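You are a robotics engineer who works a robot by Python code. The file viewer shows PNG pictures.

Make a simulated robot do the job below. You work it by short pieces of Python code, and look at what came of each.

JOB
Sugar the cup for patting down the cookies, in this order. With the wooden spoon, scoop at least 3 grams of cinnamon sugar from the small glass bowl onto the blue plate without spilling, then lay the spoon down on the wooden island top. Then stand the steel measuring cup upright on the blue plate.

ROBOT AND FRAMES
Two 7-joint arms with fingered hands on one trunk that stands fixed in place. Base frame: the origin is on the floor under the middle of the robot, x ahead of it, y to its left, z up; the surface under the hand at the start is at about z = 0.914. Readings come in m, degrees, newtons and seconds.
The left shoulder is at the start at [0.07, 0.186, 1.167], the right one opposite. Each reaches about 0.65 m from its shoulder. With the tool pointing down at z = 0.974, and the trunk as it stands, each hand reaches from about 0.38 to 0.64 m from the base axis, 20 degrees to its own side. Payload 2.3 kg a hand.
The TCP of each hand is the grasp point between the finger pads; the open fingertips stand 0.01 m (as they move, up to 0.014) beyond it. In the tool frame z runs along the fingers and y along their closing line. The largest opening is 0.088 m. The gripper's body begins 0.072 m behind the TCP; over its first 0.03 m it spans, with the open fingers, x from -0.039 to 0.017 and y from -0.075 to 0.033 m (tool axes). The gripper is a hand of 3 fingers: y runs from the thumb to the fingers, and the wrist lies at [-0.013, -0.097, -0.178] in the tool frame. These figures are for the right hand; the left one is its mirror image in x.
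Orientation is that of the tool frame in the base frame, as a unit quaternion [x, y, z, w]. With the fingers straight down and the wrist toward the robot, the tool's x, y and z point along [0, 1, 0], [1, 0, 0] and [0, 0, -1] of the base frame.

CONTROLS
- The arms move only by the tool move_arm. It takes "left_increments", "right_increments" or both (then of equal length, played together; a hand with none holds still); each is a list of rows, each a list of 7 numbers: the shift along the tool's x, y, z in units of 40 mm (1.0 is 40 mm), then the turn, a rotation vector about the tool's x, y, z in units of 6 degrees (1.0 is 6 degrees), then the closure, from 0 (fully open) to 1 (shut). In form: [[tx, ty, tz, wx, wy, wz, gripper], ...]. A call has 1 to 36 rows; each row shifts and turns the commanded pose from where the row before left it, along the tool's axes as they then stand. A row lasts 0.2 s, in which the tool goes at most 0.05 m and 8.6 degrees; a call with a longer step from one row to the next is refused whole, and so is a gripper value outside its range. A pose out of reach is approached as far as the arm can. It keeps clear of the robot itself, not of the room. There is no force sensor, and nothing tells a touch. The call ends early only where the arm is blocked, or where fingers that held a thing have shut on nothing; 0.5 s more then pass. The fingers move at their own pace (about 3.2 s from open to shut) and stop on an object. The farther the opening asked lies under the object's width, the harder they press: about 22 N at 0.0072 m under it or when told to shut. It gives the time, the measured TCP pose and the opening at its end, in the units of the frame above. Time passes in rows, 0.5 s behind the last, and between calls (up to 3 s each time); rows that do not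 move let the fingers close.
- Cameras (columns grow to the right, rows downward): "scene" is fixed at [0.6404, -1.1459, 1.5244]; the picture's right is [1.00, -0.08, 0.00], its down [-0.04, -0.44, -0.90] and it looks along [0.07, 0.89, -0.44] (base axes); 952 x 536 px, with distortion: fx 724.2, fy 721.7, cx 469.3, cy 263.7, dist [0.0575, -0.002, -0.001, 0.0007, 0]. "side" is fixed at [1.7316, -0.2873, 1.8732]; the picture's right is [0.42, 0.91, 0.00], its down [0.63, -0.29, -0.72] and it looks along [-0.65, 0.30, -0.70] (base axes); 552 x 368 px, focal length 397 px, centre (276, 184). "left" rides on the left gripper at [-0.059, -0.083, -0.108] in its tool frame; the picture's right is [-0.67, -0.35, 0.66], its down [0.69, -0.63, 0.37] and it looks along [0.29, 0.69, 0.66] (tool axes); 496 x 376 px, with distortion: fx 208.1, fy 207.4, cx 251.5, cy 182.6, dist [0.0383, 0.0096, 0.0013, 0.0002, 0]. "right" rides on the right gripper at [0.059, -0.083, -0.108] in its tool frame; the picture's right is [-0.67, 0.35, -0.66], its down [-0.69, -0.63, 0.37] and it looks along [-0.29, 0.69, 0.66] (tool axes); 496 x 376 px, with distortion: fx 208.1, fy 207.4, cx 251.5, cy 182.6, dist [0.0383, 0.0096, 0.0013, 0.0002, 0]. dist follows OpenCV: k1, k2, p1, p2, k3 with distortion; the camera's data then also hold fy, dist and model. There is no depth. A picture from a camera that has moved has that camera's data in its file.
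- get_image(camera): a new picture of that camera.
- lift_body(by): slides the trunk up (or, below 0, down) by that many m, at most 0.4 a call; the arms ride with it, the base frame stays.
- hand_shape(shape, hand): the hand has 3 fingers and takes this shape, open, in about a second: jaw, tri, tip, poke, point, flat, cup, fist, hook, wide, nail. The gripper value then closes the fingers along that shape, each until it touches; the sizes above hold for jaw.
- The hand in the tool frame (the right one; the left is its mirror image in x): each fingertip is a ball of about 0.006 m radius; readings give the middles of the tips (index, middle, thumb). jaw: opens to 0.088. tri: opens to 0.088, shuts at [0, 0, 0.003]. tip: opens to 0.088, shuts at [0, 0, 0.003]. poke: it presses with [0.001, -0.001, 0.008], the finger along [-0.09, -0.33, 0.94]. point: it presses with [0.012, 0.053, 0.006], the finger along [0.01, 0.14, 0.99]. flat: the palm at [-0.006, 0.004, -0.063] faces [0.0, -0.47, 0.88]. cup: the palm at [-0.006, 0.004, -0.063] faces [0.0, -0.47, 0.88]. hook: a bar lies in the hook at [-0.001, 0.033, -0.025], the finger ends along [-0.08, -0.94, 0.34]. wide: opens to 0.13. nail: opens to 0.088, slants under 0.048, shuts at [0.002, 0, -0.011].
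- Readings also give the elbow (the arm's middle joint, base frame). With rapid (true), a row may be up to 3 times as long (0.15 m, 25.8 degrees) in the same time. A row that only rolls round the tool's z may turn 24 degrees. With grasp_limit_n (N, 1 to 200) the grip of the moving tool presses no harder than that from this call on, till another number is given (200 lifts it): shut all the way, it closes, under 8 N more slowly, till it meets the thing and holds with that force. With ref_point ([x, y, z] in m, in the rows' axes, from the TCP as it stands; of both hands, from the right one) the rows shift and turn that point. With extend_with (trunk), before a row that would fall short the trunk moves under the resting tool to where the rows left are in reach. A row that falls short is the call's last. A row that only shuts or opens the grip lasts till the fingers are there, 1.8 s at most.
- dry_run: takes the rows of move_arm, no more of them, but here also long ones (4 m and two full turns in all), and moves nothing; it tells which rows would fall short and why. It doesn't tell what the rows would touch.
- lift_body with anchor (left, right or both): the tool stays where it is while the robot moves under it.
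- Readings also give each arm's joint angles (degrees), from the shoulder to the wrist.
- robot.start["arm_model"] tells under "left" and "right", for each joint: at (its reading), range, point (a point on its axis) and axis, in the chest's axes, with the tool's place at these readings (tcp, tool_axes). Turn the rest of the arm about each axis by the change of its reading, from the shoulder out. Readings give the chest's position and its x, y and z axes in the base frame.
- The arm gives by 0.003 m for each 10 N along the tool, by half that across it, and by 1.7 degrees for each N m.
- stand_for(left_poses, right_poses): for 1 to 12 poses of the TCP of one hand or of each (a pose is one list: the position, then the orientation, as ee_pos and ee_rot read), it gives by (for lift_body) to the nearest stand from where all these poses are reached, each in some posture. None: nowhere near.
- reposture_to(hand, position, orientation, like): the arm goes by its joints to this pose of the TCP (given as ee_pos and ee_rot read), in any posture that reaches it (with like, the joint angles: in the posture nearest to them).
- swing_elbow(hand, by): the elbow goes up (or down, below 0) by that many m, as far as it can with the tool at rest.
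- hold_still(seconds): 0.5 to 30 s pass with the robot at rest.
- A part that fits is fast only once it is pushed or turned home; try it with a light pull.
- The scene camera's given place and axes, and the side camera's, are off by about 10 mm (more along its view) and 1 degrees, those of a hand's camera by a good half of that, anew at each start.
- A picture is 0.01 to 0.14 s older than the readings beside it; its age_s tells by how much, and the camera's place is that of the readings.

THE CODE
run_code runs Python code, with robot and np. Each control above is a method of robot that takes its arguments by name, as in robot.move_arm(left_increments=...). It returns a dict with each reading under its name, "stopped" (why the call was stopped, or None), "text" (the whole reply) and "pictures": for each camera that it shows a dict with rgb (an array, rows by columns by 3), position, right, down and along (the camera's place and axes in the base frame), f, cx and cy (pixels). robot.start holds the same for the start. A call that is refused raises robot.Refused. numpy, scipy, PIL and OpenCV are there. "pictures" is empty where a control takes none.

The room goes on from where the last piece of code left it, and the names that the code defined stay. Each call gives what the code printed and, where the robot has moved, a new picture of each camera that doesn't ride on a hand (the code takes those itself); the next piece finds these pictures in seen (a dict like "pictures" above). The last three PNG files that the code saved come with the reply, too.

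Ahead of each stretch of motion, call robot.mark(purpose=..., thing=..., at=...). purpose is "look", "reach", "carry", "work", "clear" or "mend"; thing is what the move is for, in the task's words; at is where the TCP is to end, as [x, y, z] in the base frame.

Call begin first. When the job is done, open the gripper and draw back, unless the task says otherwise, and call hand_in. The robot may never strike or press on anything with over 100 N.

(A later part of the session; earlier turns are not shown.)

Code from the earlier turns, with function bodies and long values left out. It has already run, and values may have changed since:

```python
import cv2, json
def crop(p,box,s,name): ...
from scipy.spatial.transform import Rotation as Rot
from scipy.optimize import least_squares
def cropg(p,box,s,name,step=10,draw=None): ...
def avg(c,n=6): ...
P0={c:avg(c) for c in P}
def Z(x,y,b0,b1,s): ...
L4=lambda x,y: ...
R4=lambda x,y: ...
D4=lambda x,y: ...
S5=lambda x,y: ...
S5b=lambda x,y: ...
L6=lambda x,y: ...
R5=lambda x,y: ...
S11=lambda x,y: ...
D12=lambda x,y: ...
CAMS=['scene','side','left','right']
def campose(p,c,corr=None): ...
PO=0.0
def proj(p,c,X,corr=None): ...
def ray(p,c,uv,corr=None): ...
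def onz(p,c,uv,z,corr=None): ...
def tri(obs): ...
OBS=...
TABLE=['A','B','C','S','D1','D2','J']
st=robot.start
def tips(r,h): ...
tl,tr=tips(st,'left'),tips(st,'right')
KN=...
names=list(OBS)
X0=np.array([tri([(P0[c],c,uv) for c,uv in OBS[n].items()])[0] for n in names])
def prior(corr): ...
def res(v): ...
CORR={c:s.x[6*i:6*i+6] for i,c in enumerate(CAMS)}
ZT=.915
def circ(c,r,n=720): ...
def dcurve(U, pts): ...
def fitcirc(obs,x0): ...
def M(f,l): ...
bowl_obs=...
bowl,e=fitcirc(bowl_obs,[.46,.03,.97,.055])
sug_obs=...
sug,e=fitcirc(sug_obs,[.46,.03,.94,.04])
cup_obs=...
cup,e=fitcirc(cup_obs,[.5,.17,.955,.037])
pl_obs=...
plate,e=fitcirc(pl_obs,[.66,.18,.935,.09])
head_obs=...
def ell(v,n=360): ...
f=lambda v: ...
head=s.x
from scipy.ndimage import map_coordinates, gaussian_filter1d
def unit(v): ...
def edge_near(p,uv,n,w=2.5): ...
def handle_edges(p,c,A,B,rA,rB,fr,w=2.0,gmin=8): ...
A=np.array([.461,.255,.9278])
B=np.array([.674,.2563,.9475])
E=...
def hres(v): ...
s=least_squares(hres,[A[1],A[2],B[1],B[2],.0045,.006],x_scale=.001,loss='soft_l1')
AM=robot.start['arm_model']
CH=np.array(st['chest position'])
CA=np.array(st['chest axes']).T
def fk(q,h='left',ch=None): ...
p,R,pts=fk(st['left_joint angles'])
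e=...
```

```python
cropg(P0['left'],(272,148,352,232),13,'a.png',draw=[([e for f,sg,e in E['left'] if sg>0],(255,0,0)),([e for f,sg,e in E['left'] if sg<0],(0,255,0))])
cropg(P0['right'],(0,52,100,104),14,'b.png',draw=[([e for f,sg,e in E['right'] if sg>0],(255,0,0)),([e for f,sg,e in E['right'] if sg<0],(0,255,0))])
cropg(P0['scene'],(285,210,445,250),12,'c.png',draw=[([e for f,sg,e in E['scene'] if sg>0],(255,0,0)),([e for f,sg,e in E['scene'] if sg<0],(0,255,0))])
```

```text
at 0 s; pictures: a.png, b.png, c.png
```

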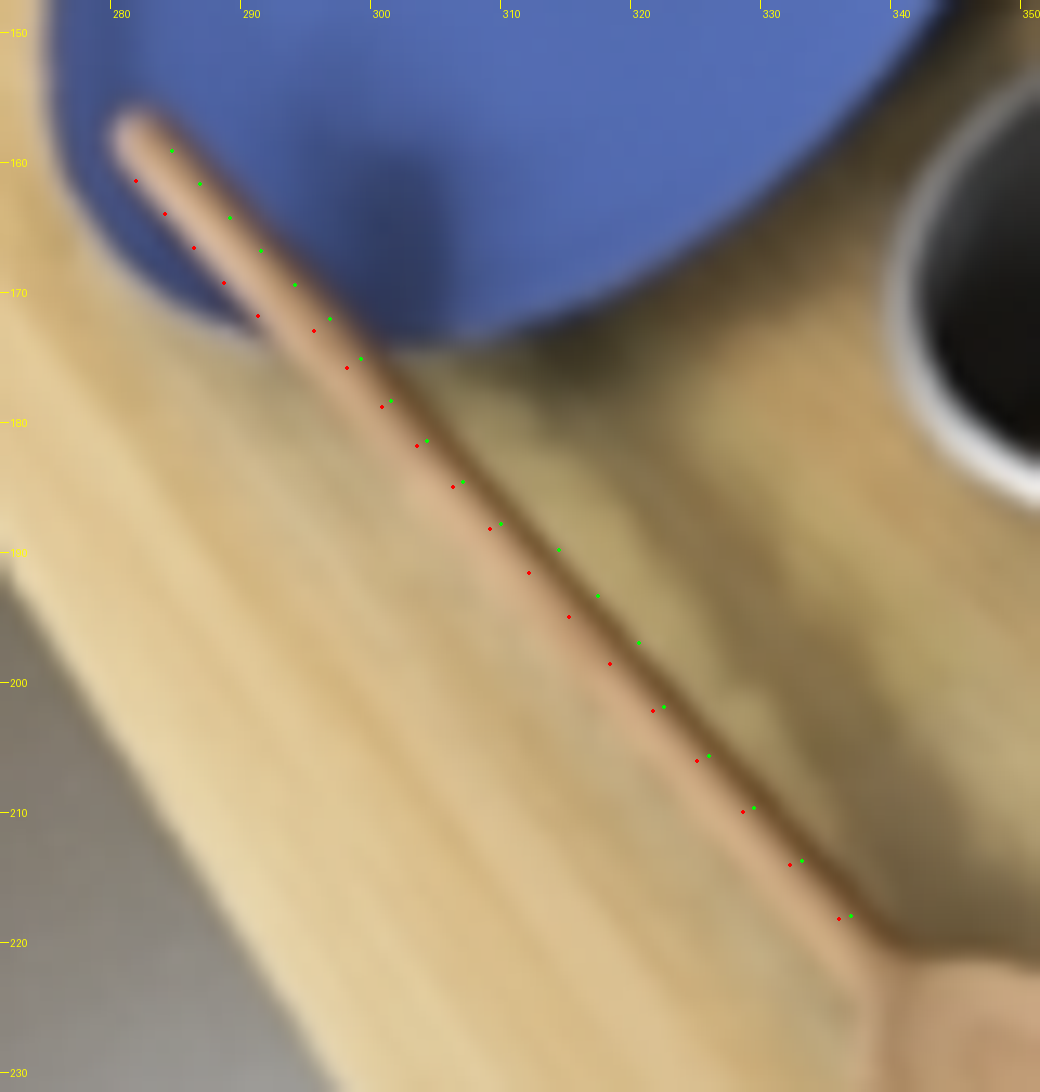

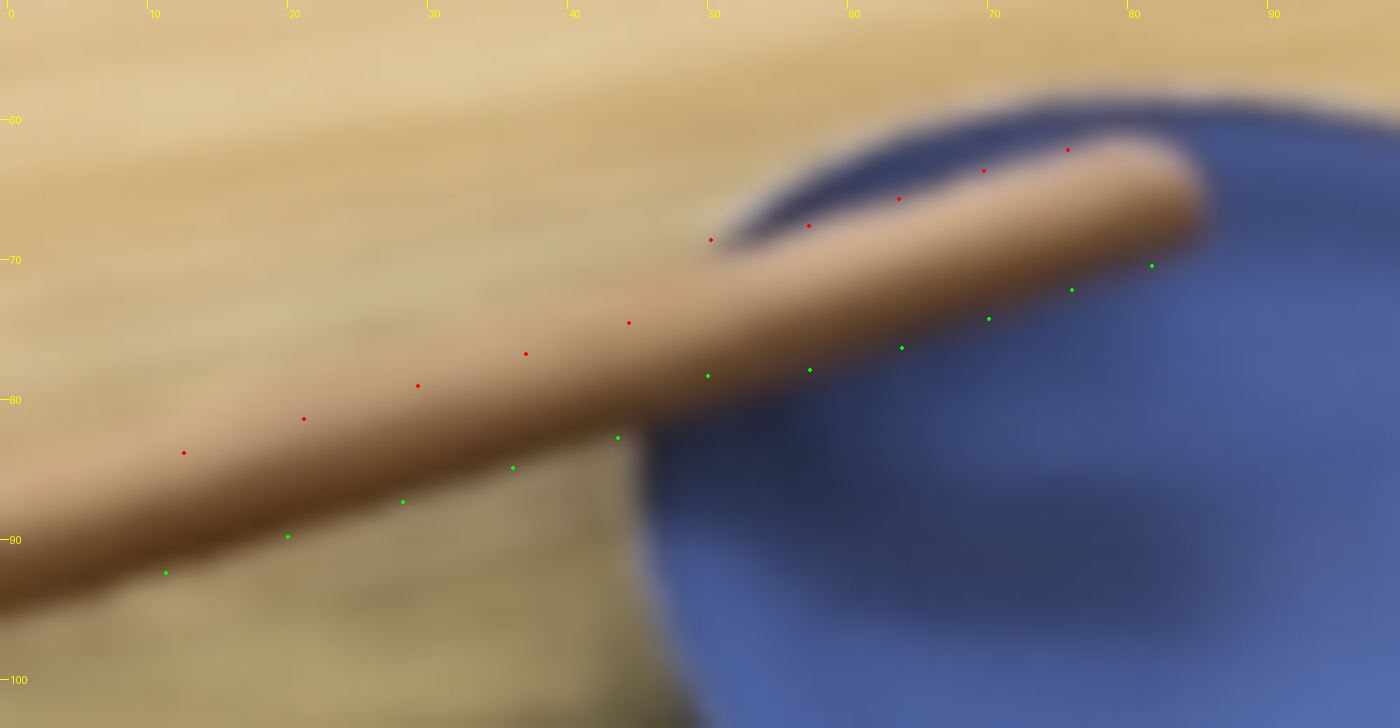

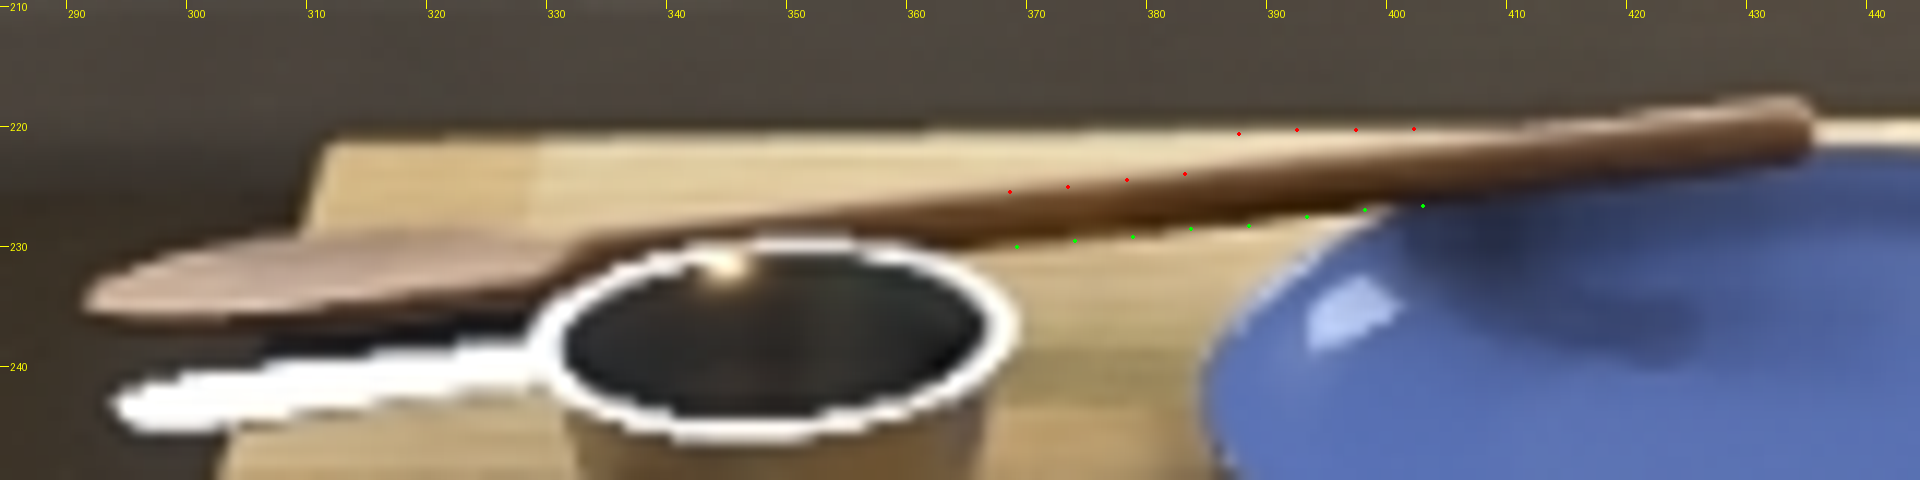

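```python
EM=[]
def addE(p,c,f,pos,neg):
    for sg,l in((1,pos),(-1,neg)):
        for a in l: EM.append((p,c,sg,f(*a)))
addE(P0['left'],'left',lambda x,y:Z(x,y,272,148,13),[(136,181),(165,214),(194,248),(224,283),(258,316),(450,537),(600,700),(750,860),(840,958)],[(180,135),(250,213),(320,292),(430,405),(559,549),(639,643),(760,775),(850,877)])
addE(P0['right'],'right',lambda x,y:Z(x,y,0,52,14),[(1068,150),(984,173),(899,200),(809,228),(620,288),(400,365),(200,428),(30,478)],[(1152,264),(1072,290),(989,319),(902,346),(810,373),(618,438),(513,468),(403,502),(288,537),(166,573)])
addE(P0['scene'],'scene',lambda x,y:Z(x,y,285,210,12),[(1770,97),(1650,110),(1300,155),(1010,187),(800,210),(640,228)],[(1017,247),(1075,241),(1133,237),(1191,229),(1249,226),(1307,217),(1365,210),(1600,186),(1780,166)])
def hres(v):
    a=np.array([A[0],v[0],v[1]]);b=np.array([B[0],v[2],v[3]]);r=[]
    for p,c,sg,e in EM:
        t,d=ray(p,c,e);d=d[0];s=unit(np.cross(b-a,d))
        f=np.linalg.lstsq(np.c_[b-a,-d],t-a,rcond=None)[0][0]
        r.append(((t-a)@s-sg*(v[4]+(v[5]-v[4])*f))/.0005)
    return np.array(r)
s=least_squares(hres,[A[1],A[2],B[1],B[2],.0045,.006],x_scale=.001);hv=s.x;print(hv,np.sqrt(np.mean(s.fun**2)))
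HA=np.array([A[0],hv[0],hv[1]]);HB=np.array([B[0],hv[2],hv[3]])
eh=unit(HA-HB);print(eh,np.degrees(np.arcsin(-eh[2])))
def Rs(yaw,pitch,roll=0): # spoon frame: x to the head, z up; pitch>0 head down
    return Rot.from_euler('ZYX',[yaw,pitch,roll],degrees=True).as_matrix()
yaw0=np.degrees(np.arctan2(eh[1],eh[0]))%360;pit0=np.degrees(np.arcsin(-eh[2]))
RS0=Rs(yaw0,pit0);HC0=HA+eh*(HA[0]-.4177)/-eh[0];print(yaw0,pit0,HC0)
def Rg(al,ro): # tool in spoon frame
    base=np.array([[-1,0,0],[0,1,0],[0,0,-1.]]).T
    return Rot.from_euler('X',ro,degrees=True).as_matrix()@Rot.from_euler('Y',al,degrees=True).as_matrix()@base
WR=np.array([.0127,-.0968,-.1779]);SH=np.array([.0702,.1864,1.1669])
def rows_to(p,R,poses):
    rows=[]
    for p2,R2,g in poses:
        rows.append([float(x) for x in np.r_[R.T@(p2-p)/.04,np.degrees(Rot.from_matrix(R.T@R2).as_rotvec())/6,g]]);p,R=p2,R2
    return rows
def cur(r,h='left'): return np.array(r[h+'_ee_pos']),Rot.from_quat(r[h+'_ee_rot']).as_matrix()
last=robot.get_image(camera='left');print(last['text'])
for d,al,ro in[(.1,15,0),(.1,20,0),(.1,22,8),(.1,26,8),(.1,30,15),(.09,20,8),(.09,25,15)]:
    R=RS0@Rg(al,ro);p=HC0-d*eh;w=p+R@WR
    print(d,al,ro,p,w,np.linalg.norm(w-SH),RS0.T@(w-HC0))
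    print('   ',robot.dry_run(left_increments=rows_to(*cur(st),[(p+[0,0,.05],R,.6),(p,R,.6)]))['text'])
```

```text
[0.255  0.9264 0.2576 0.9468 0.0046 0.0064] 0.7841451522153664
[-0.9954 -0.0118 -0.0953] 5.4699188833466055
180.68150278161855 5.4699188833466055 [0.4177 0.2545 0.9223]
taken
0.1 15 0 [0.5172 0.2557 0.9318] [0.4658 0.3519 1.1029] 0.43354290301891957 [-0.0662 -0.0968  0.1751]
    left hand would fall short: row 1, 2 (row 1: joint 7 at its end (1 is at the shoulder); short by 0.196 m and 64.0 degrees; another posture of the arm reaches the last pose; with extend_with the robot looks for a place from which the rows are in reach)
left fingertips at the last pose, as now bent (base frame): [[0.513, 0.207, 0.928], [0.526, 0.206, 0.932], [0.516, 0.306, 0.931]]
0.1 20 0 [0.5172 0.2557 0.9318] [0.4511 0.3517 1.0979] 0.42088240869147286 [-0.0511 -0.0968  0.1715]
    left hand would fall short: row 1, 2 (row 1: joint 7 at its end (1 is at the shoulder); short by 0.197 m and 65.0 degrees; another posture of the arm reaches the last pose; with extend_with the robot looks for a place from which the rows are in reach)
left fingertips at the last pose, as now bent (base frame): [[0.513, 0.207, 0.928], [0.526, 0.206, 0.933], [0.516, 0.306, 0.931]]
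0.1 22 8 [0.5172 0.2557 0.9318] [0.4465 0.3743 1.0805] 0.4293858770727772 [-0.0451 -0.1195  0.1546]
    left hand would fall short: row 1, 2 (row 1: joint 7 at its end (1 is at the shoulder); short by 0.196 m and 63.0 degrees; another posture of the arm reaches the last pose; with extend_with the robot looks for a place from which the rows are in reach)
left fingertips at the last pose, as now bent (base frame): [[0.513, 0.207, 0.935], [0.526, 0.207, 0.94], [0.517, 0.306, 0.924]]
0.1 26 8 [0.5172 0.2557 0.9318] [0.4352 0.3736 1.0752] 0.42036897645887583 [-0.0334 -0.1189  0.1504]
    left hand would fall short: row 1, 2 (row 1: joint 7 at its end (1 is at the shoulder); short by 0.193 m and 64.0 degrees; another posture of the arm reaches the last pose; with extend_with the robot looks for a place from which the rows are in reach)
left fingertips at the last pose, as now bent (base frame): [[0.513, 0.207, 0.934], [0.526, 0.207, 0.941], [0.517, 0.306, 0.924]]
0.1 30 15 [0.5172 0.2557 0.9318] [0.4257 0.3896 1.0537] 0.4248233113216541 [-0.022  -0.135   0.1299]
    left hand would fall short: row 1, 2 (row 1: joint 7 at its end (1 is at the shoulder); short by 0.19 m and 63.0 degrees; another posture of the arm reaches the last pose; with extend_with the robot looks for a place from which the rows are in reach)
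left fingertips at the last pose, as now bent (base frame): [[0.513, 0.208, 0.94], [0.525, 0.209, 0.947], [0.517, 0.304, 0.918]]
0.09 20 8 [0.5073 0.2556 0.9309] [0.4423 0.3745 1.0819] 0.425518095436469 [-0.0411 -0.1197  0.1564]
    left hand would fall short: row 1, 2 (row 1: joint 7 at its end (1 is at the shoulder); short by 0.193 m and 63.0 degrees; another posture of the arm reaches the last pose; with extend_with the robot looks for a place from which the rows are in reach)
left fingertips at the last pose, as now bent (base frame): [[0.503, 0.207, 0.934], [0.516, 0.207, 0.939], [0.507, 0.306, 0.923]]
0.09 25 15 [0.5073 0.2556 0.9309] [0.4293 0.3913 1.06  ] 0.42704786123099864 [-0.0263 -0.1366  0.1359]
    left hand would fall short: row 1, 2 (row 1: joint 7 at its end (1 is at the shoulder); short by 0.189 m and 62.0 degrees; another posture of the arm reaches the last pose; with extend_with the robot looks for a place from which the rows are in reach)
left fingertips at the last pose, as now bent (base frame): [[0.502, 0.208, 0.939], [0.515, 0.208, 0.946], [0.507, 0.304, 0.917]]
at 0 s; pictures: scene, side
```

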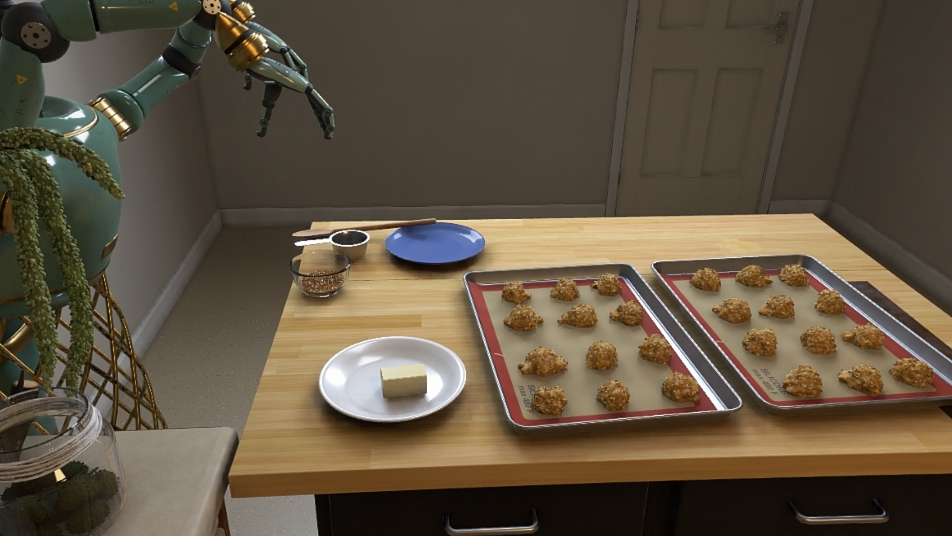

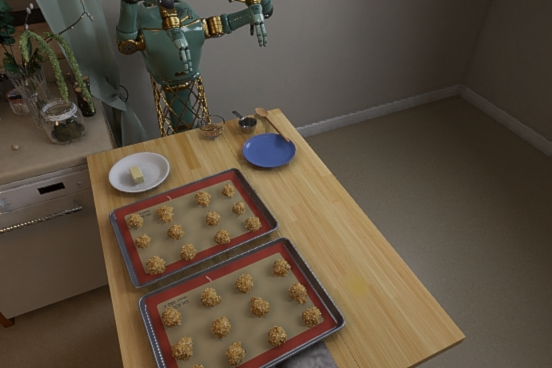

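```python
def _rv(ax,a):
    K=np.array([[0,-ax[2],ax[1]],[ax[2],0,-ax[0]],[-ax[1],ax[0],0]]);return np.eye(3)+np.sin(a)*K+(1-np.cos(a))*K@K
_M={h:(np.array(AM[h]['point']),np.array([unit(a) for a in AM[h]['axis']]),np.array(AM[h]['at']),np.array(AM[h]['tcp']),np.array(AM[h]['tool_axes']).T) for h in AM}
def fk(q,h='left',ch=None):
    Pp,Ax,at,tcp,ta=_M[h];R=np.eye(3);t=np.zeros(3);pts=[]
    for i in range(7):
        p=Pp[i];pts.append(R@p+t);Ri=_rv(Ax[i],np.radians(q[i]-at[i]));t=t+R@(p-Ri@p);R=R@Ri
    c=CH if ch is None else ch
    return c+CA@(R@tcp+t),CA@R@ta,c+np.array(pts)@CA.T
def ik(p,R,q0,h='left',ch=None,w=2e-5,wm=0):
    rg=np.array(AM[h]['range']);q0=np.clip(q0,rg[:,0]+1.1,rg[:,1]-1.1)
    def f(q):
        a,b,_=fk(q,h,ch);return np.r_[a-p,.2*Rot.from_matrix(b.T@R).as_rotvec(),w*(q-q0),wm*((q-rg.mean(1))/(rg[:,1]-rg[:,0])*2)**3]
    s=least_squares(f,q0,bounds=(rg[:,0]+1,rg[:,1]-1),x_scale=30,max_nfev=60);return s.x,np.linalg.norm(s.fun[:6])
TIP=.042
def tool_from_tip(tip,RS,G,d): return tip-RS[:,0]*(TIP+d),RS@G
BC=np.array([.4645,.022,ZT])
def keyposes(G,d,yb,yp,xp=.64,rp=12):
    K=[('grasp',HC0-d*eh,RS0@G)]
    e=Rs(yb,0)[:,0]
    for nm,u,z,p in[('in',-12,25,57),('mid',20,9,38),('out',43,35,15),('lvl',40,75,0)]:
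        K.append((nm,*tool_from_tip(BC+e*u/1e3+[0,0,z/1e3],Rs(yb,p),G,d)))
    K.append(('pl0',*tool_from_tip(np.array([.615,.18,.96])+TIP*Rs(yp,0)[:,0],Rs(yp,0),G,d)))
    K.append(('pl30',*tool_from_tip(np.array([xp,.165,.935]),Rs(yp-10,30,rp),G,d)))
    K.append(('pl60',*tool_from_tip(np.array([xp,.18,.935]),Rs(yp-15,60,rp),G,d)))
    return K
rng=np.random.default_rng(0)
G=Rg(24,8);d=.1
for nm,p,R in keyposes(G,d,270,280):
    w=p+R@WR;print(nm,p,'wrist',w,round(np.linalg.norm(w-SH),3))
    for q0 in([80,30,60,30,-60,-70,20],[80,30,60,30,120,70,-150],[80,10,0,30,0,-70,0],[80,30,90,30,-90,70,150]):
        q,e=ik(p,R,np.array(q0,float),wm=5e-4);print('    ',np.round(q),round(e,4),fk(q)[2][3])
```

```text
grasp [0.5172 0.2557 0.9318] wrist [0.4408 0.374  1.0779] 0.425
     [  71.   47.  103.   44.  -45.  -63. -120.] 0.0 [0.235  0.3388 1.1169]
     [ 100.   33.   12.   44.   41.  -62. -151.] 0.0 [0.2661 0.3063 1.1781]
     [  91.   44.   51.   44.    0.  -58. -136.] 0.0 [0.2479 0.332  1.1562]
     [  96.   40.   34.   44. -163.   58.   37.] 0.0 [0.2549 0.3233 1.1672]
in [0.4645 0.1113 1.0591] wrist [ 0.3453 -0.0497  1.0912] 0.37
     [ 112.  -20.   39.   78. -113. -103.   57.] 0.0 [0.2707 0.0931 1.2299]
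     [ 113.  -21.   39.   78.   68.  103. -122.] 0.0 [0.2696 0.0914 1.2309]
     [ 114.  -22.   37.   78. -110. -101.   58.] 0.0 [0.267  0.0877 1.2333]
     [ 47. -11. 126.  78. -59. 108. 166.] 0.0 [0.241  0.1237 1.0263]
mid [0.4645 0.1139 1.0114] wrist [ 0.3453 -0.0279  1.0943] 0.356
     [ 110.  -12.   45.   85. -115.  -97.   72.] 0.0 [0.283  0.1246 1.2285]
     [ 111.  -12.   44.   85.   66.   96. -108.] 0.0 [0.2822 0.1232 1.2296]
     [ 119.  -22.   32.   85. -100.  -83.   76.] 0.0 [0.2613 0.0893 1.2503]
     [ 34. -18. 144.  85. -65.  97. 171.] 0.0 [0.2056 0.1024 1.0011]
out [0.4645 0.1162 0.9868] wrist [0.3453 0.018  1.1184] 0.326
     [ 108.    6.   56.   97. -123.  -90.   82.] 0.0 [0.292  0.1924 1.2274]
     [109.   6.  54.  97.  58.  89. -97.] 0.0 [0.2913 0.1904 1.2301]
     [131. -21.  23.  97. -95. -54.  95.] 0.0001 [0.2429 0.0947 1.288 ]
     [ 32. -11. 146. 104. -46. 103. 171.] 0.0307 [0.2025 0.1281 0.9881]
lvl [0.4645 0.124  0.99  ] wrist [0.3453 0.0632 1.1426] 0.302
     [ 106.   22.   65.  106. -129.  -86.   84.] 0.0 [0.2845 0.2524 1.2178]
     [107.  21.  63. 106.  52.  85. -95.] 0.0 [0.2841 0.2507 1.2216]
     [ 127.    5.   37.  106. -113.  -61.   99.] 0.0001 [0.2642 0.1926 1.2903]
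     [ 30. -10. 146. 114. -42. 108. 171.] 0.0639 [0.1983 0.1345 0.9832]
pl0 [0.5976 0.2785 0.96  ] wrist [0.4908 0.1979 1.1126] 0.424
     [  98.   17.   44.   45. -107.  -46.   53.] 0.0 [0.2939 0.2377 1.1817]
     [  98.   17.   43.   45.   73.   46. -127.] 0.0 [0.2939 0.2373 1.182 ]
     [101. -10. -33.  45.  -6. -21.  24.] 0.0 [0.2972 0.1573 1.1899]
     [ 84.   9. 146.   3.  21.  45. 171.] 0.0525 [0.2988 0.2105 1.1623]
pl30 [0.64  0.288 1.006] wrist [0.4917 0.1731 1.0834] 0.43
     [  95.    9.   33.   39. -135.  -46.   60.] 0.0 [0.2991 0.2085 1.1658]
     [  95.    9.   32.   39.   45.   45. -120.] 0.0 [0.2991 0.2081 1.166 ]
     [ 85. -20. -72.  39. -18. -14.  45.] 0.0001 [0.2912 0.1296 1.1386]
     [ 64.  16. 146.  48.  -9.  52. 171.] 0.0458 [0.2799 0.2362 1.0869]
pl60 [0.6462 0.2507 1.058 ] wrist [0.4864 0.126  1.0676] 0.432
     [  94.   -3.   18.   37. -140.  -55.   52.] 0.0 [0.2993 0.168  1.1591]
     [  93.   -3.   18.   37.   40.   55. -128.] 0.0 [0.2993 0.1682 1.159 ]
     [ 88. -22. -51.  37. -81. -34.  63.] 0.0001 [0.2882 0.1172 1.1434]
     [ 57.   7. 146.  54. -45.  52. 171.] 0.0217 [0.2732 0.2031 1.0602]
at 0 s; pictures: none, as the robot has not moved
```

```python
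for al,ro in[(24,8),(20,4)]:
  G=Rg(al,ro);print('grip',al,ro)
  for yb in(200,230,250,270,300,320):
    q=np.array([110,0,45,85,-110,-85,70.]);print(' yaw',yb)
    for nm,p,R in keyposes(G,d,yb,280)[1:5]:
        q,e=ik(p,R,q,wm=1.5e-3);print('    ',nm,np.round(q),round(e,4),'wrist',p+R@WR)
G=Rg(24,8);Rgr=RS0@G;pgr=HC0-d*eh
ppre=pgr-Rgr[:,2]*.075
q0=np.array(st['left_joint angles'])
for seed in([91,44,51,44,0,-58,-136],[71,47,103,44,-45,-63,-120],[100,33,12,44,41,-62,-151]):
    q1,e=ik(ppre,Rgr,np.array(seed,float));print(q1,e)
    for s_ in np.linspace(0,1,9):
        p,R,pts=fk(q0+(q1-q0)*s_);print('  ',round(s_,2),p,R[:,2],pts[5])
```

```text
grip 24 8
 yaw 200
     in [ 129.  -22.   15.  102. -163.  -60.   92.] 0.0473 wrist [0.3563 0.1095 1.0912]
     mid [  53.   29.  122.   98. -163.  -44.  -24.] 0.0005 wrist [0.3768 0.1169 1.0943]
     out [  70.   30.  109.   84. -128.  -41.  -25.] 0.0 wrist [0.42   0.1326 1.1184]
     lvl [ 79.  25. 105.  66. -96. -45. -40.] 0.0 wrist [0.4625 0.1481 1.1426]
 yaw 230
     in [ 121.   -5.   32.  105. -153.  -81.   68.] 0.0 wrist [0.3271 0.0437 1.0912]
     mid [ 118.    3.   36.  104. -153.  -68.   73.] 0.0 wrist [0.3411 0.0604 1.0943]
     out [ 116.   17.   42.  100. -147.  -47.   70.] 0.0 wrist [0.3706 0.0955 1.1184]
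     lvl [ 116.   24.   45.   94. -130.  -31.   57.] 0.0 wrist [0.3997 0.1302 1.1426]
 yaw 250
     in [ 117.  -12.   38.   96. -131.  -93.   62.] 0.0 wrist [ 0.328  -0.0046  1.0912]
     mid [ 115.   -4.   41.   98. -132.  -83.   72.] 0.0 wrist [0.3354 0.0159 1.0943]
     out [ 116.   10.   44.  102. -133.  -67.   79.] 0.0 wrist [0.3511 0.059  1.1184]
     lvl [ 118.   21.   46.  103. -130.  -54.   77.] 0.0 wrist [0.3666 0.1015 1.1426]
 yaw 270
     in [ 111.  -19.   41.   78. -115. -104.   57.] 0.0 wrist [ 0.3453 -0.0497  1.0912]
     mid [ 111.  -12.   45.   85. -115.  -96.   72.] 0.0 wrist [ 0.3453 -0.0279  1.0943]
     out [ 115.    1.   47.   97. -116.  -83.   87.] 0.0 wrist [0.3453 0.018  1.1184]
     lvl [ 120.   13.   47.  106. -119.  -72.   93.] 0.0 wrist [0.3453 0.0632 1.1426]
 yaw 300
     in [ 109.  -22.   41.   62.  -96. -114.   55.] 0.0404 wrist [ 0.3971 -0.0997  1.0912]
     mid [ 101.  -22.   46.   54.  -99. -114.   69.] 0.0067 wrist [ 0.3862 -0.0808  1.0943]
     out [ 110.  -12.   49.   77.  -93. -100.   95.] 0.0 wrist [ 0.3633 -0.0411  1.1184]
     lvl [119.  -2.  50.  95. -93. -89. 111.] 0.0 wrist [ 0.3407 -0.0019  1.1426]
 yaw 320
     in [ 114.  -22.   36.   61.  -74. -114.   62.] 0.0828 wrist [ 0.4428 -0.1154  1.0912]
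     mid [ 106.  -22.   41.   54.  -77. -114.   79.] 0.0446 wrist [ 0.4261 -0.1014  1.0943]
     out [ 104.  -22.   46.   53.  -79. -111.   97.] 0.0 wrist [ 0.391  -0.0719  1.1184]
     lvl [116. -12.  49.  80. -76. -99. 119.] 0.0 wrist [ 0.3563 -0.0428  1.1426]
grip 20 4
 yaw 200
     in [  41.   17.  146.  104. -163.  -49.  -58.] 0.021 wrist [0.3568 0.0983 1.1076]
     mid [  54.   25.  125.   97. -159.  -52.  -29.] 0.0 wrist [0.3824 0.1076 1.1108]
     out [  71.   26.  112.   79. -123.  -48.  -29.] 0.0 wrist [0.4315 0.1255 1.1328]
     lvl [ 81.  20. 107.  56. -93. -52. -45.] 0.0 wrist [0.4773 0.1421 1.1543]
 yaw 230
     in [ 122.   -4.   36.  103. -146.  -77.   63.] 0.0 wrist [0.3331 0.0342 1.1076]
     mid [ 118.    5.   40.  101. -145.  -64.   66.] 0.0 wrist [0.3506 0.0551 1.1108]
     out [ 116.   17.   45.   96. -135.  -43.   59.] 0.0 wrist [0.3842 0.0951 1.1328]
     lvl [ 115.   24.   48.   88. -110.  -30.   37.] 0.0 wrist [0.4155 0.1324 1.1543]
 yaw 250
     in [ 118.  -11.   41.   93. -126.  -91.   59.] 0.0 wrist [ 0.3368 -0.0115  1.1076]
     mid [ 116.   -2.   44.   96. -127.  -80.   67.] 0.0 wrist [0.3462 0.0142 1.1108]
     out [ 116.   12.   47.   99. -126.  -63.   72.] 0.0 wrist [0.364  0.0632 1.1328]
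     lvl [ 118.   23.   49.   99. -121.  -50.   67.] 0.0 wrist [0.3807 0.109  1.1543]
 yaw 270
     in [ 112.  -18.   43.   75. -111. -103.   54.] 0.0 wrist [ 0.356  -0.0531  1.1076]
     mid [ 112.  -10.   46.   83. -111.  -94.   69.] 0.0 wrist [ 0.356  -0.0258  1.1108]
     out [ 116.    4.   49.   96. -112.  -79.   83.] 0.0 wrist [0.356  0.0264 1.1328]
     lvl [ 120.   17.   49.  104. -115.  -68.   88.] 0.0 wrist [0.356  0.0751 1.1543]
 yaw 300
     in [ 109.  -22.   42.   58.  -93. -114.   55.] 0.0363 wrist [ 0.4081 -0.0973  1.1076]
     mid [ 100.  -22.   48.   49.  -97. -114.   67.] 0.0001 wrist [ 0.3944 -0.0737  1.1108]
     out [112.  -8.  51.  79. -91. -97.  95.] 0.0 wrist [ 0.3683 -0.0285  1.1328]
     lvl [120.   2.  51.  98. -93. -85. 111.] 0.0 wrist [0.344  0.0137 1.1543]
 yaw 320
     in [ 115.  -22.   35.   58.  -70. -114.   64.] 0.0768 wrist [ 0.4523 -0.1094  1.1076]
     mid [ 106.  -22.   41.   50.  -74. -114.   79.] 0.0353 wrist [ 0.4314 -0.0919  1.1108]
     out [ 108.  -18.   46.   59.  -74. -105.  100.] 0.0 wrist [ 0.3914 -0.0583  1.1328]
     lvl [119.  -8.  50.  85. -75. -93. 121.] 0.0 wrist [ 0.3541 -0.027   1.1543]
[ 113.1481   57.8708   43.686    69.3686  -10.7484  -52.9251 -124.9631] 1.7235366202744757e-05
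   0.0 [0.3687 0.2591 1.2249] [ 0.0034  0.0015 -1.    ] [0.2712 0.2715 1.4024]
   0.12 [0.4478 0.2698 1.2319] [ 0.257  -0.0277 -0.966 ] [0.3078 0.277  1.3785]
   0.25 [0.5122 0.29   1.2428] [ 0.4919  0.0302 -0.8701] [0.3397 0.285  1.3495]
   0.38 [0.5582 0.3042 1.2519] [ 0.6753  0.1075 -0.7297] [0.366  0.2955 1.3166]
   0.5 [0.5865 0.3019 1.2489] [ 0.7988  0.1371 -0.5858] [0.3863 0.3086 1.2811]
   0.62 [0.5975 0.2832 1.2219] [ 0.8619  0.0881 -0.4993] [0.4001 0.3242 1.2445]
   0.75 [0.5875 0.2597 1.1644] [ 0.8519 -0.0165 -0.5234] [0.4074 0.342  1.2083]
   0.88 [0.5499 0.2488 1.0823] [ 0.7384 -0.1105 -0.6652] [0.4085 0.3618 1.1739]
   1.0 [0.4803 0.2648 0.9964] [ 0.4925 -0.1213 -0.8618] [0.4039 0.3831 1.1425]
[  77.615    63.2675  102.9179   69.3454  -48.5681  -62.6426 -105.0319] 1.2522433875006528e-05
   0.0 [0.3687 0.2591 1.2249] [ 0.0034  0.0015 -1.    ] [0.2712 0.2715 1.4024]
   0.12 [0.4566 0.276  1.2499] [ 0.3545 -0.0661 -0.9327] [0.3022 0.2843 1.3814]
   0.25 [0.5201 0.3039 1.2844] [ 0.6524 -0.0169 -0.7577] [0.3303 0.2975 1.3558]
   0.38 [0.557  0.3204 1.3149] [ 0.847   0.0516 -0.5291] [0.3546 0.3111 1.3262]
   0.5 [0.5747 0.3117 1.3245] [ 0.9436  0.0502 -0.3273] [0.3747 0.3251 1.2932]
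   0.62 [0.5805 0.2813 1.2959] [ 0.969  -0.0432 -0.2434] [0.3899 0.3393 1.2576]
   0.75 [0.5734 0.2484 1.2216] [ 0.9265 -0.1686 -0.3364] [0.4    0.3538 1.22  ]
   0.88 [0.5433 0.2376 1.1118] [ 0.7812 -0.2214 -0.5837] [0.4047 0.3684 1.1813]
   1.0 [0.4803 0.2648 0.9964] [ 0.4926 -0.1213 -0.8618] [0.4039 0.3831 1.1425]
[ 125.2517   38.5065    1.8024   69.398    36.2573  -57.9964 -151.7106] 1.4310681765184772e-05
   0.0 [0.3687 0.2591 1.2249] [ 0.0034  0.0015 -1.    ] [0.2712 0.2715 1.4024]
   0.12 [0.4423 0.2467 1.2101] [ 0.1537 -0.0096 -0.9881] [0.3194 0.262  1.3708]
   0.25 [0.5055 0.2449 1.1922] [ 0.3117  0.0293 -0.9498] [0.3589 0.2583 1.3317]
   0.38 [0.554  0.2473 1.172 ] [ 0.4603  0.0869 -0.8835] [0.3885 0.2618 1.2885]
   0.5 [0.5845 0.2479 1.1482] [ 0.5852  0.1237 -0.8014] [0.4081 0.2733 1.2452]
   0.62 [0.5943 0.2447 1.1174] [ 0.6716  0.1103 -0.7326] [0.4181 0.2926 1.2058]
   0.75 [0.581  0.2415 1.078 ] [ 0.7003  0.0441 -0.7124] [0.4196 0.3187 1.1738]
   0.88 [0.5426 0.246  1.0339] [ 0.6473 -0.0475 -0.7607] [0.4142 0.3497 1.152 ]
   1.0 [0.4803 0.2648 0.9964] [ 0.4925 -0.1213 -0.8618] [0.4039 0.3831 1.1425]
at 0 s; pictures: none, as the robot has not moved
```

```python
G=Rg(24,8);d=.1;Rgr=RS0@G;pgr=HC0-d*eh
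def pl(p,R): return [float(x) for x in np.r_[p,Rot.from_matrix(R).as_quat()]]
sf=robot.stand_for(left_poses=[pl(p,R) for nm,p,R in keyposes(G,d,250,280)]);print(sf['text'])
ppre=pgr-Rgr[:,2]*.075
q1,e=ik(ppre,Rgr,np.array([98,36,22,44,30,-60,-146.]));print(q1,e)
robot.mark(purpose='reach',thing='wooden spoon',at=[float(x) for x in pgr])
last=robot.reposture_to(hand='left',position=pl(ppre,Rgr)[:3],orientation=pl(ppre,Rgr)[3:],like=[float(x) for x in q1])
print(last['text']);print(ppre,cur(last)[0]-ppre,np.degrees(Rot.from_matrix(Rgr.T@cur(last)[1]).as_rotvec()))
P1={c:avg(c,4) for c in CAMS};r1=last
def spoon_pts(HC,RS,n=40):
    t=np.linspace(0,2*np.pi,n);loc=np.r_[np.c_[.042*np.cos(t),.025*np.sin(t),0*t+.002],np.c_[-np.linspace(.043,.257,22),np.zeros((22,2))]]
    return HC+loc@RS.T
cropg(P1['left'],(0,0,496,376),3,'a.png',20,draw=[(proj(P1['left'],'left',X),(255,0,0)) for X in [spoon_pts(HC0,RS0),circ(cup,cup[3],50),circ(plate,plate[3],80),circ(bowl,bowl[3],60)]])
```

```text
by: None
[ 124.3139   44.4542   11.5845   69.3912   23.6958  -54.7718 -145.0008] 1.5575686992750958e-05
t: 3.5
left_ee_pos: [0.4832, 0.2656, 0.9965]
left_ee_rot: [0.964, 0.017, 0.257, 0.067]
left_finger_gap: 0.0875
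left_shape: jaw
left_fingertips: [[-0.0047, 0.0491, 0.002], [0.0093, 0.0499, 0.0026], [-0.0009, -0.0506, 0.0016]]
left_joint angles: [125.4, 46.4, 13.5, 71.3, 20.3, -53.1, -143.7]
left_elbow: [0.2124, 0.351, 1.2427]
right_ee_pos: [0.4537, -0.0376, 1.2201]
right_ee_rot: [0.707, 0.707, -0.001, -0.001]
right_finger_gap: 0.0877
right_shape: jaw
right_fingertips: [[0.0048, 0.0494, 0.0015], [-0.0091, 0.05, 0.0028], [-0.0002, -0.0489, 0.0006]]
right_joint angles: [162.8, -10.0, 21.1, 70.0, -13.6, -56.6, 28.0]
right_elbow: [0.1591, -0.1387, 1.3729]
trunk travel left (down, up): [-0.725, 0.115]
chest position: [0.0067, 0.0031, 1.1673]
chest axes: [[1.0, 0.0, -0.0048], [0.0, 1.0, -0.0025], [0.0048, 0.0025, 1.0]]
[0.4803 0.2648 0.9964] [0.0029 0.0008 0.0001] [0.0273 0.3374 0.0271]
at 3 s; pictures: scene, side, a.png
```

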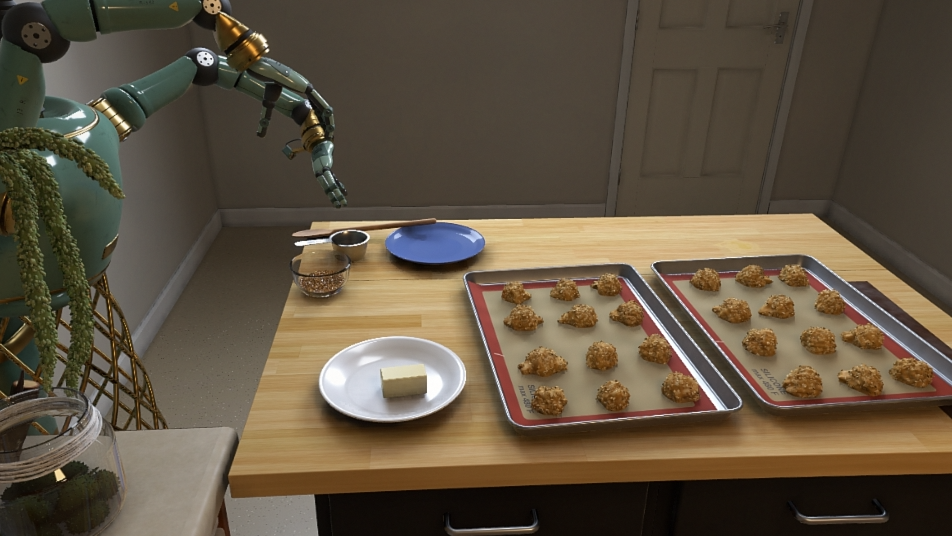

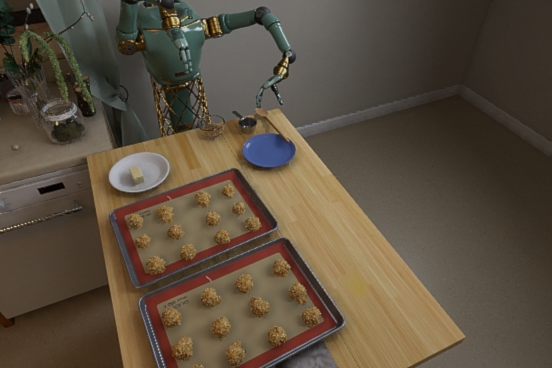

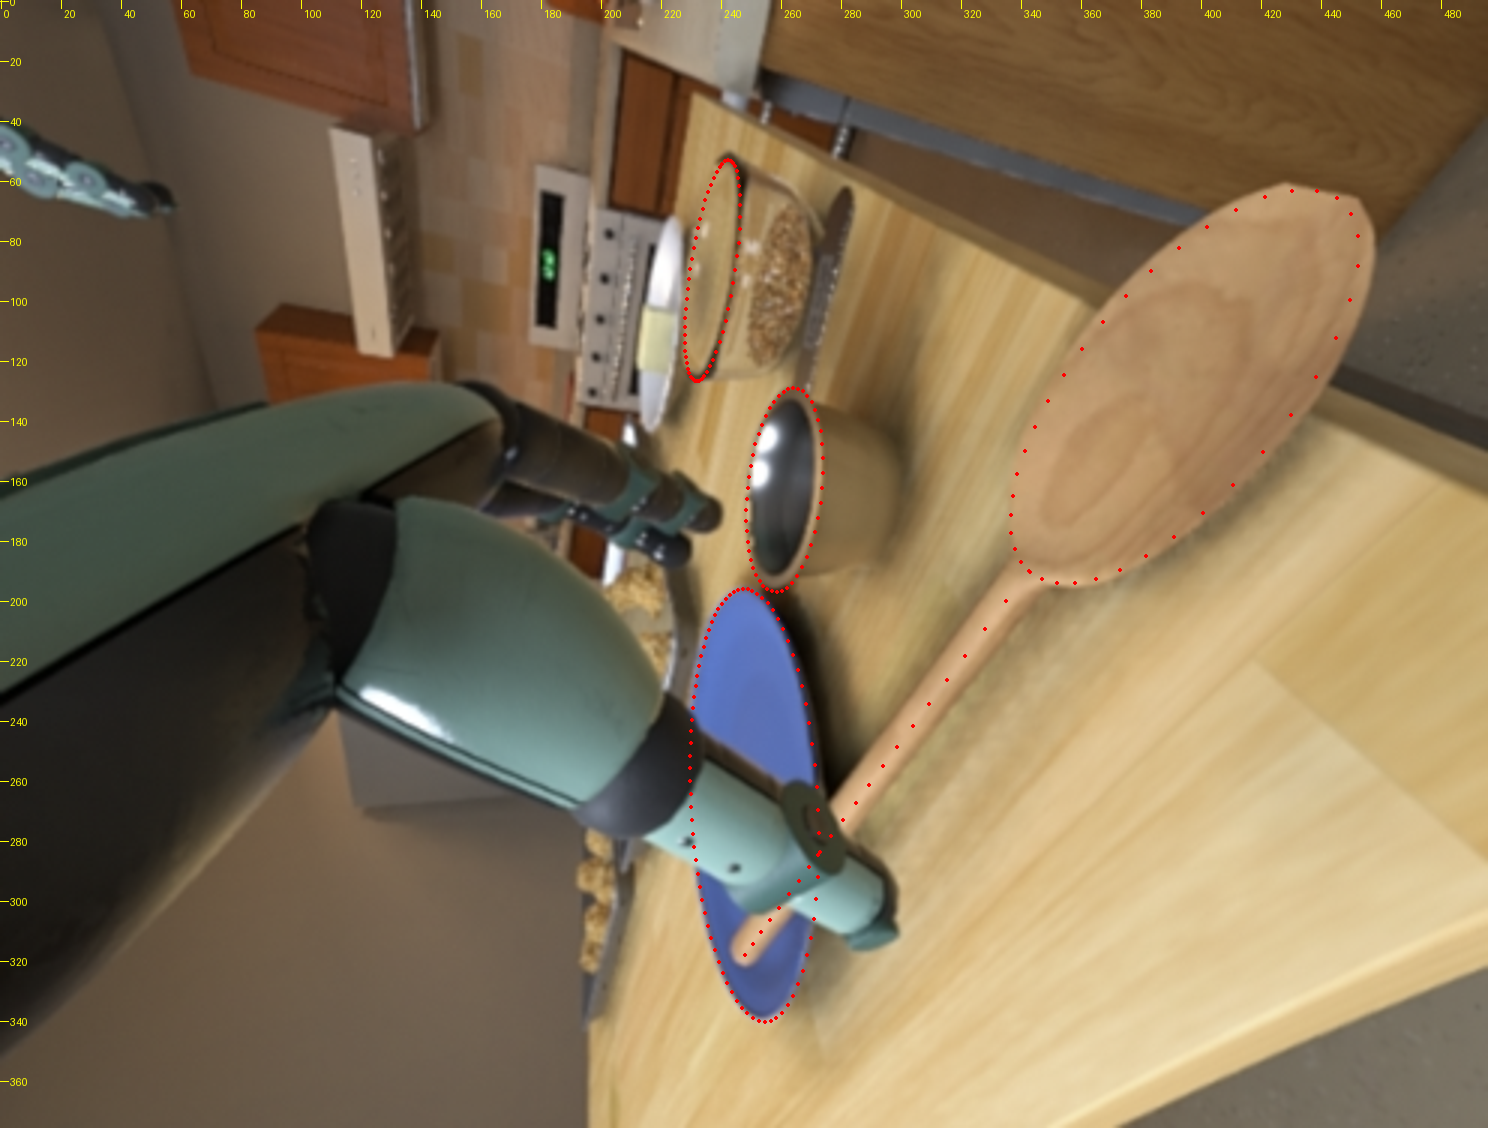

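```python
for nm,p,R in keyposes(G,d,250,280):
    w=p+R@WR;print(nm,round(np.linalg.norm(w-SH),3),robot.stand_for(left_poses=[pl(p,R)])['text'])
K=keyposes(G,d,250,280)
seq=[(K[0][1],K[0][2],.6),(K[0][1]+[0,0,.08],K[0][2],1)]+[(K[i][1],K[i][2],1) for i in(4,1,2,3,4,5,6,7)]
print(robot.dry_run(left_increments=rows_to(*cur(last),seq))['text'])
```

```text
grasp 0.425 by: -0.1
in 0.33 by: 0.0
mid 0.324 by: 0.0
out 0.312 by: 0.0
lvl 0.309 by: 0.0
pl0 0.424 by: None
pl30 0.43 by: None
pl60 0.432 by: None
every row is in reach
left fingertips at the last pose, as now bent (base frame): [[0.69, 0.233, 1.06], [0.689, 0.235, 1.074], [0.598, 0.27, 1.049]]
at 3 s; pictures: scene, side
```

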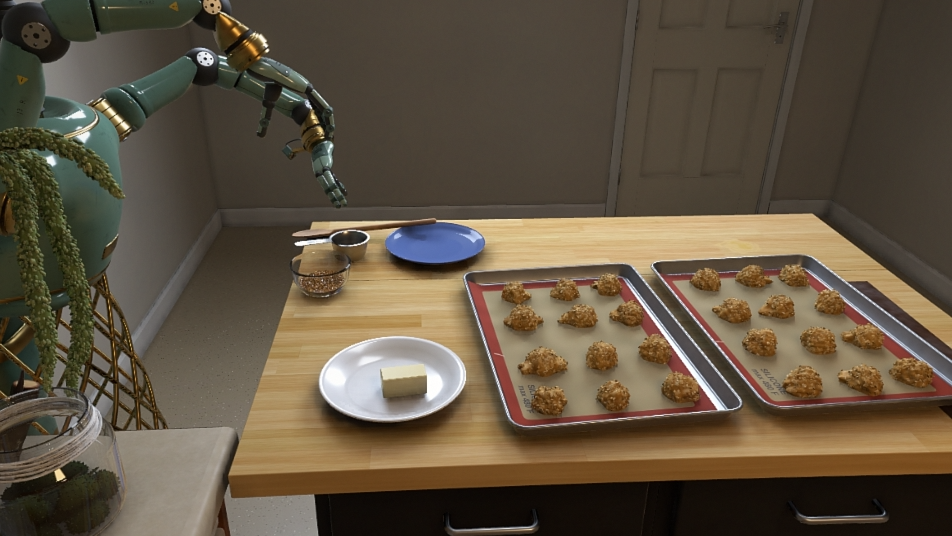

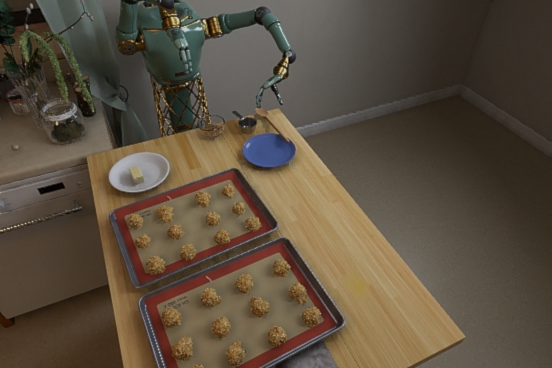

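```python
for dx in(.005,.01,.02,.03):
    seq=[(K[0][1]+[0,0,.08],K[0][2],1),(K[4][1],K[4][2],1)]+[(K[i][1]+[dx,0,0],K[i][2],1) for i in(5,6,7)]
    print(dx,robot.dry_run(left_increments=rows_to(*cur(last),seq))['text'].split('\n')[0])
    print('  g',robot.dry_run(left_increments=rows_to(*cur(last),[(K[0][1]+[dx,0,0],K[0][2],1)]))['text'].split('\n')[0])
cropg(P1['left'],(320,50,470,210),8,'a.png',10)
cropg(P1['left'],(230,175,360,330),8,'b.png',10)
cropg(P1['left'],(215,40,315,205),8,'c.png',10)
```

```text
0.005 every row is in reach
  g every row is in reach
0.01 every row is in reach
  g every row is in reach
0.02 left hand would fall short: row 4, 5 (row 4: the arm is stretched; short by 0.026 m and 14.0 degrees; the last pose is in reach with the trunk moved by -0.05 m; with extend_with the robot looks for a place from which the rows are in reach)
  g every row is in reach
0.03 left hand would fall short: row 3, 4, 5 (row 3: the arm is stretched; short by 0.009 m and 1.0 degrees; no clear posture reaches the last pose from here; with extend_with the robot looks for a place from which the rows are in reach)
  g left hand would fall short: row 1 (row 1: the arm is stretched; short by 0.009 m and 0.0 degrees; the last pose is in reach with the trunk moved by -0.05 m; with extend_with the robot looks for a place from which the rows are in reach)
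at 3 s; pictures: scene, side, a.png, b.png, c.png
```

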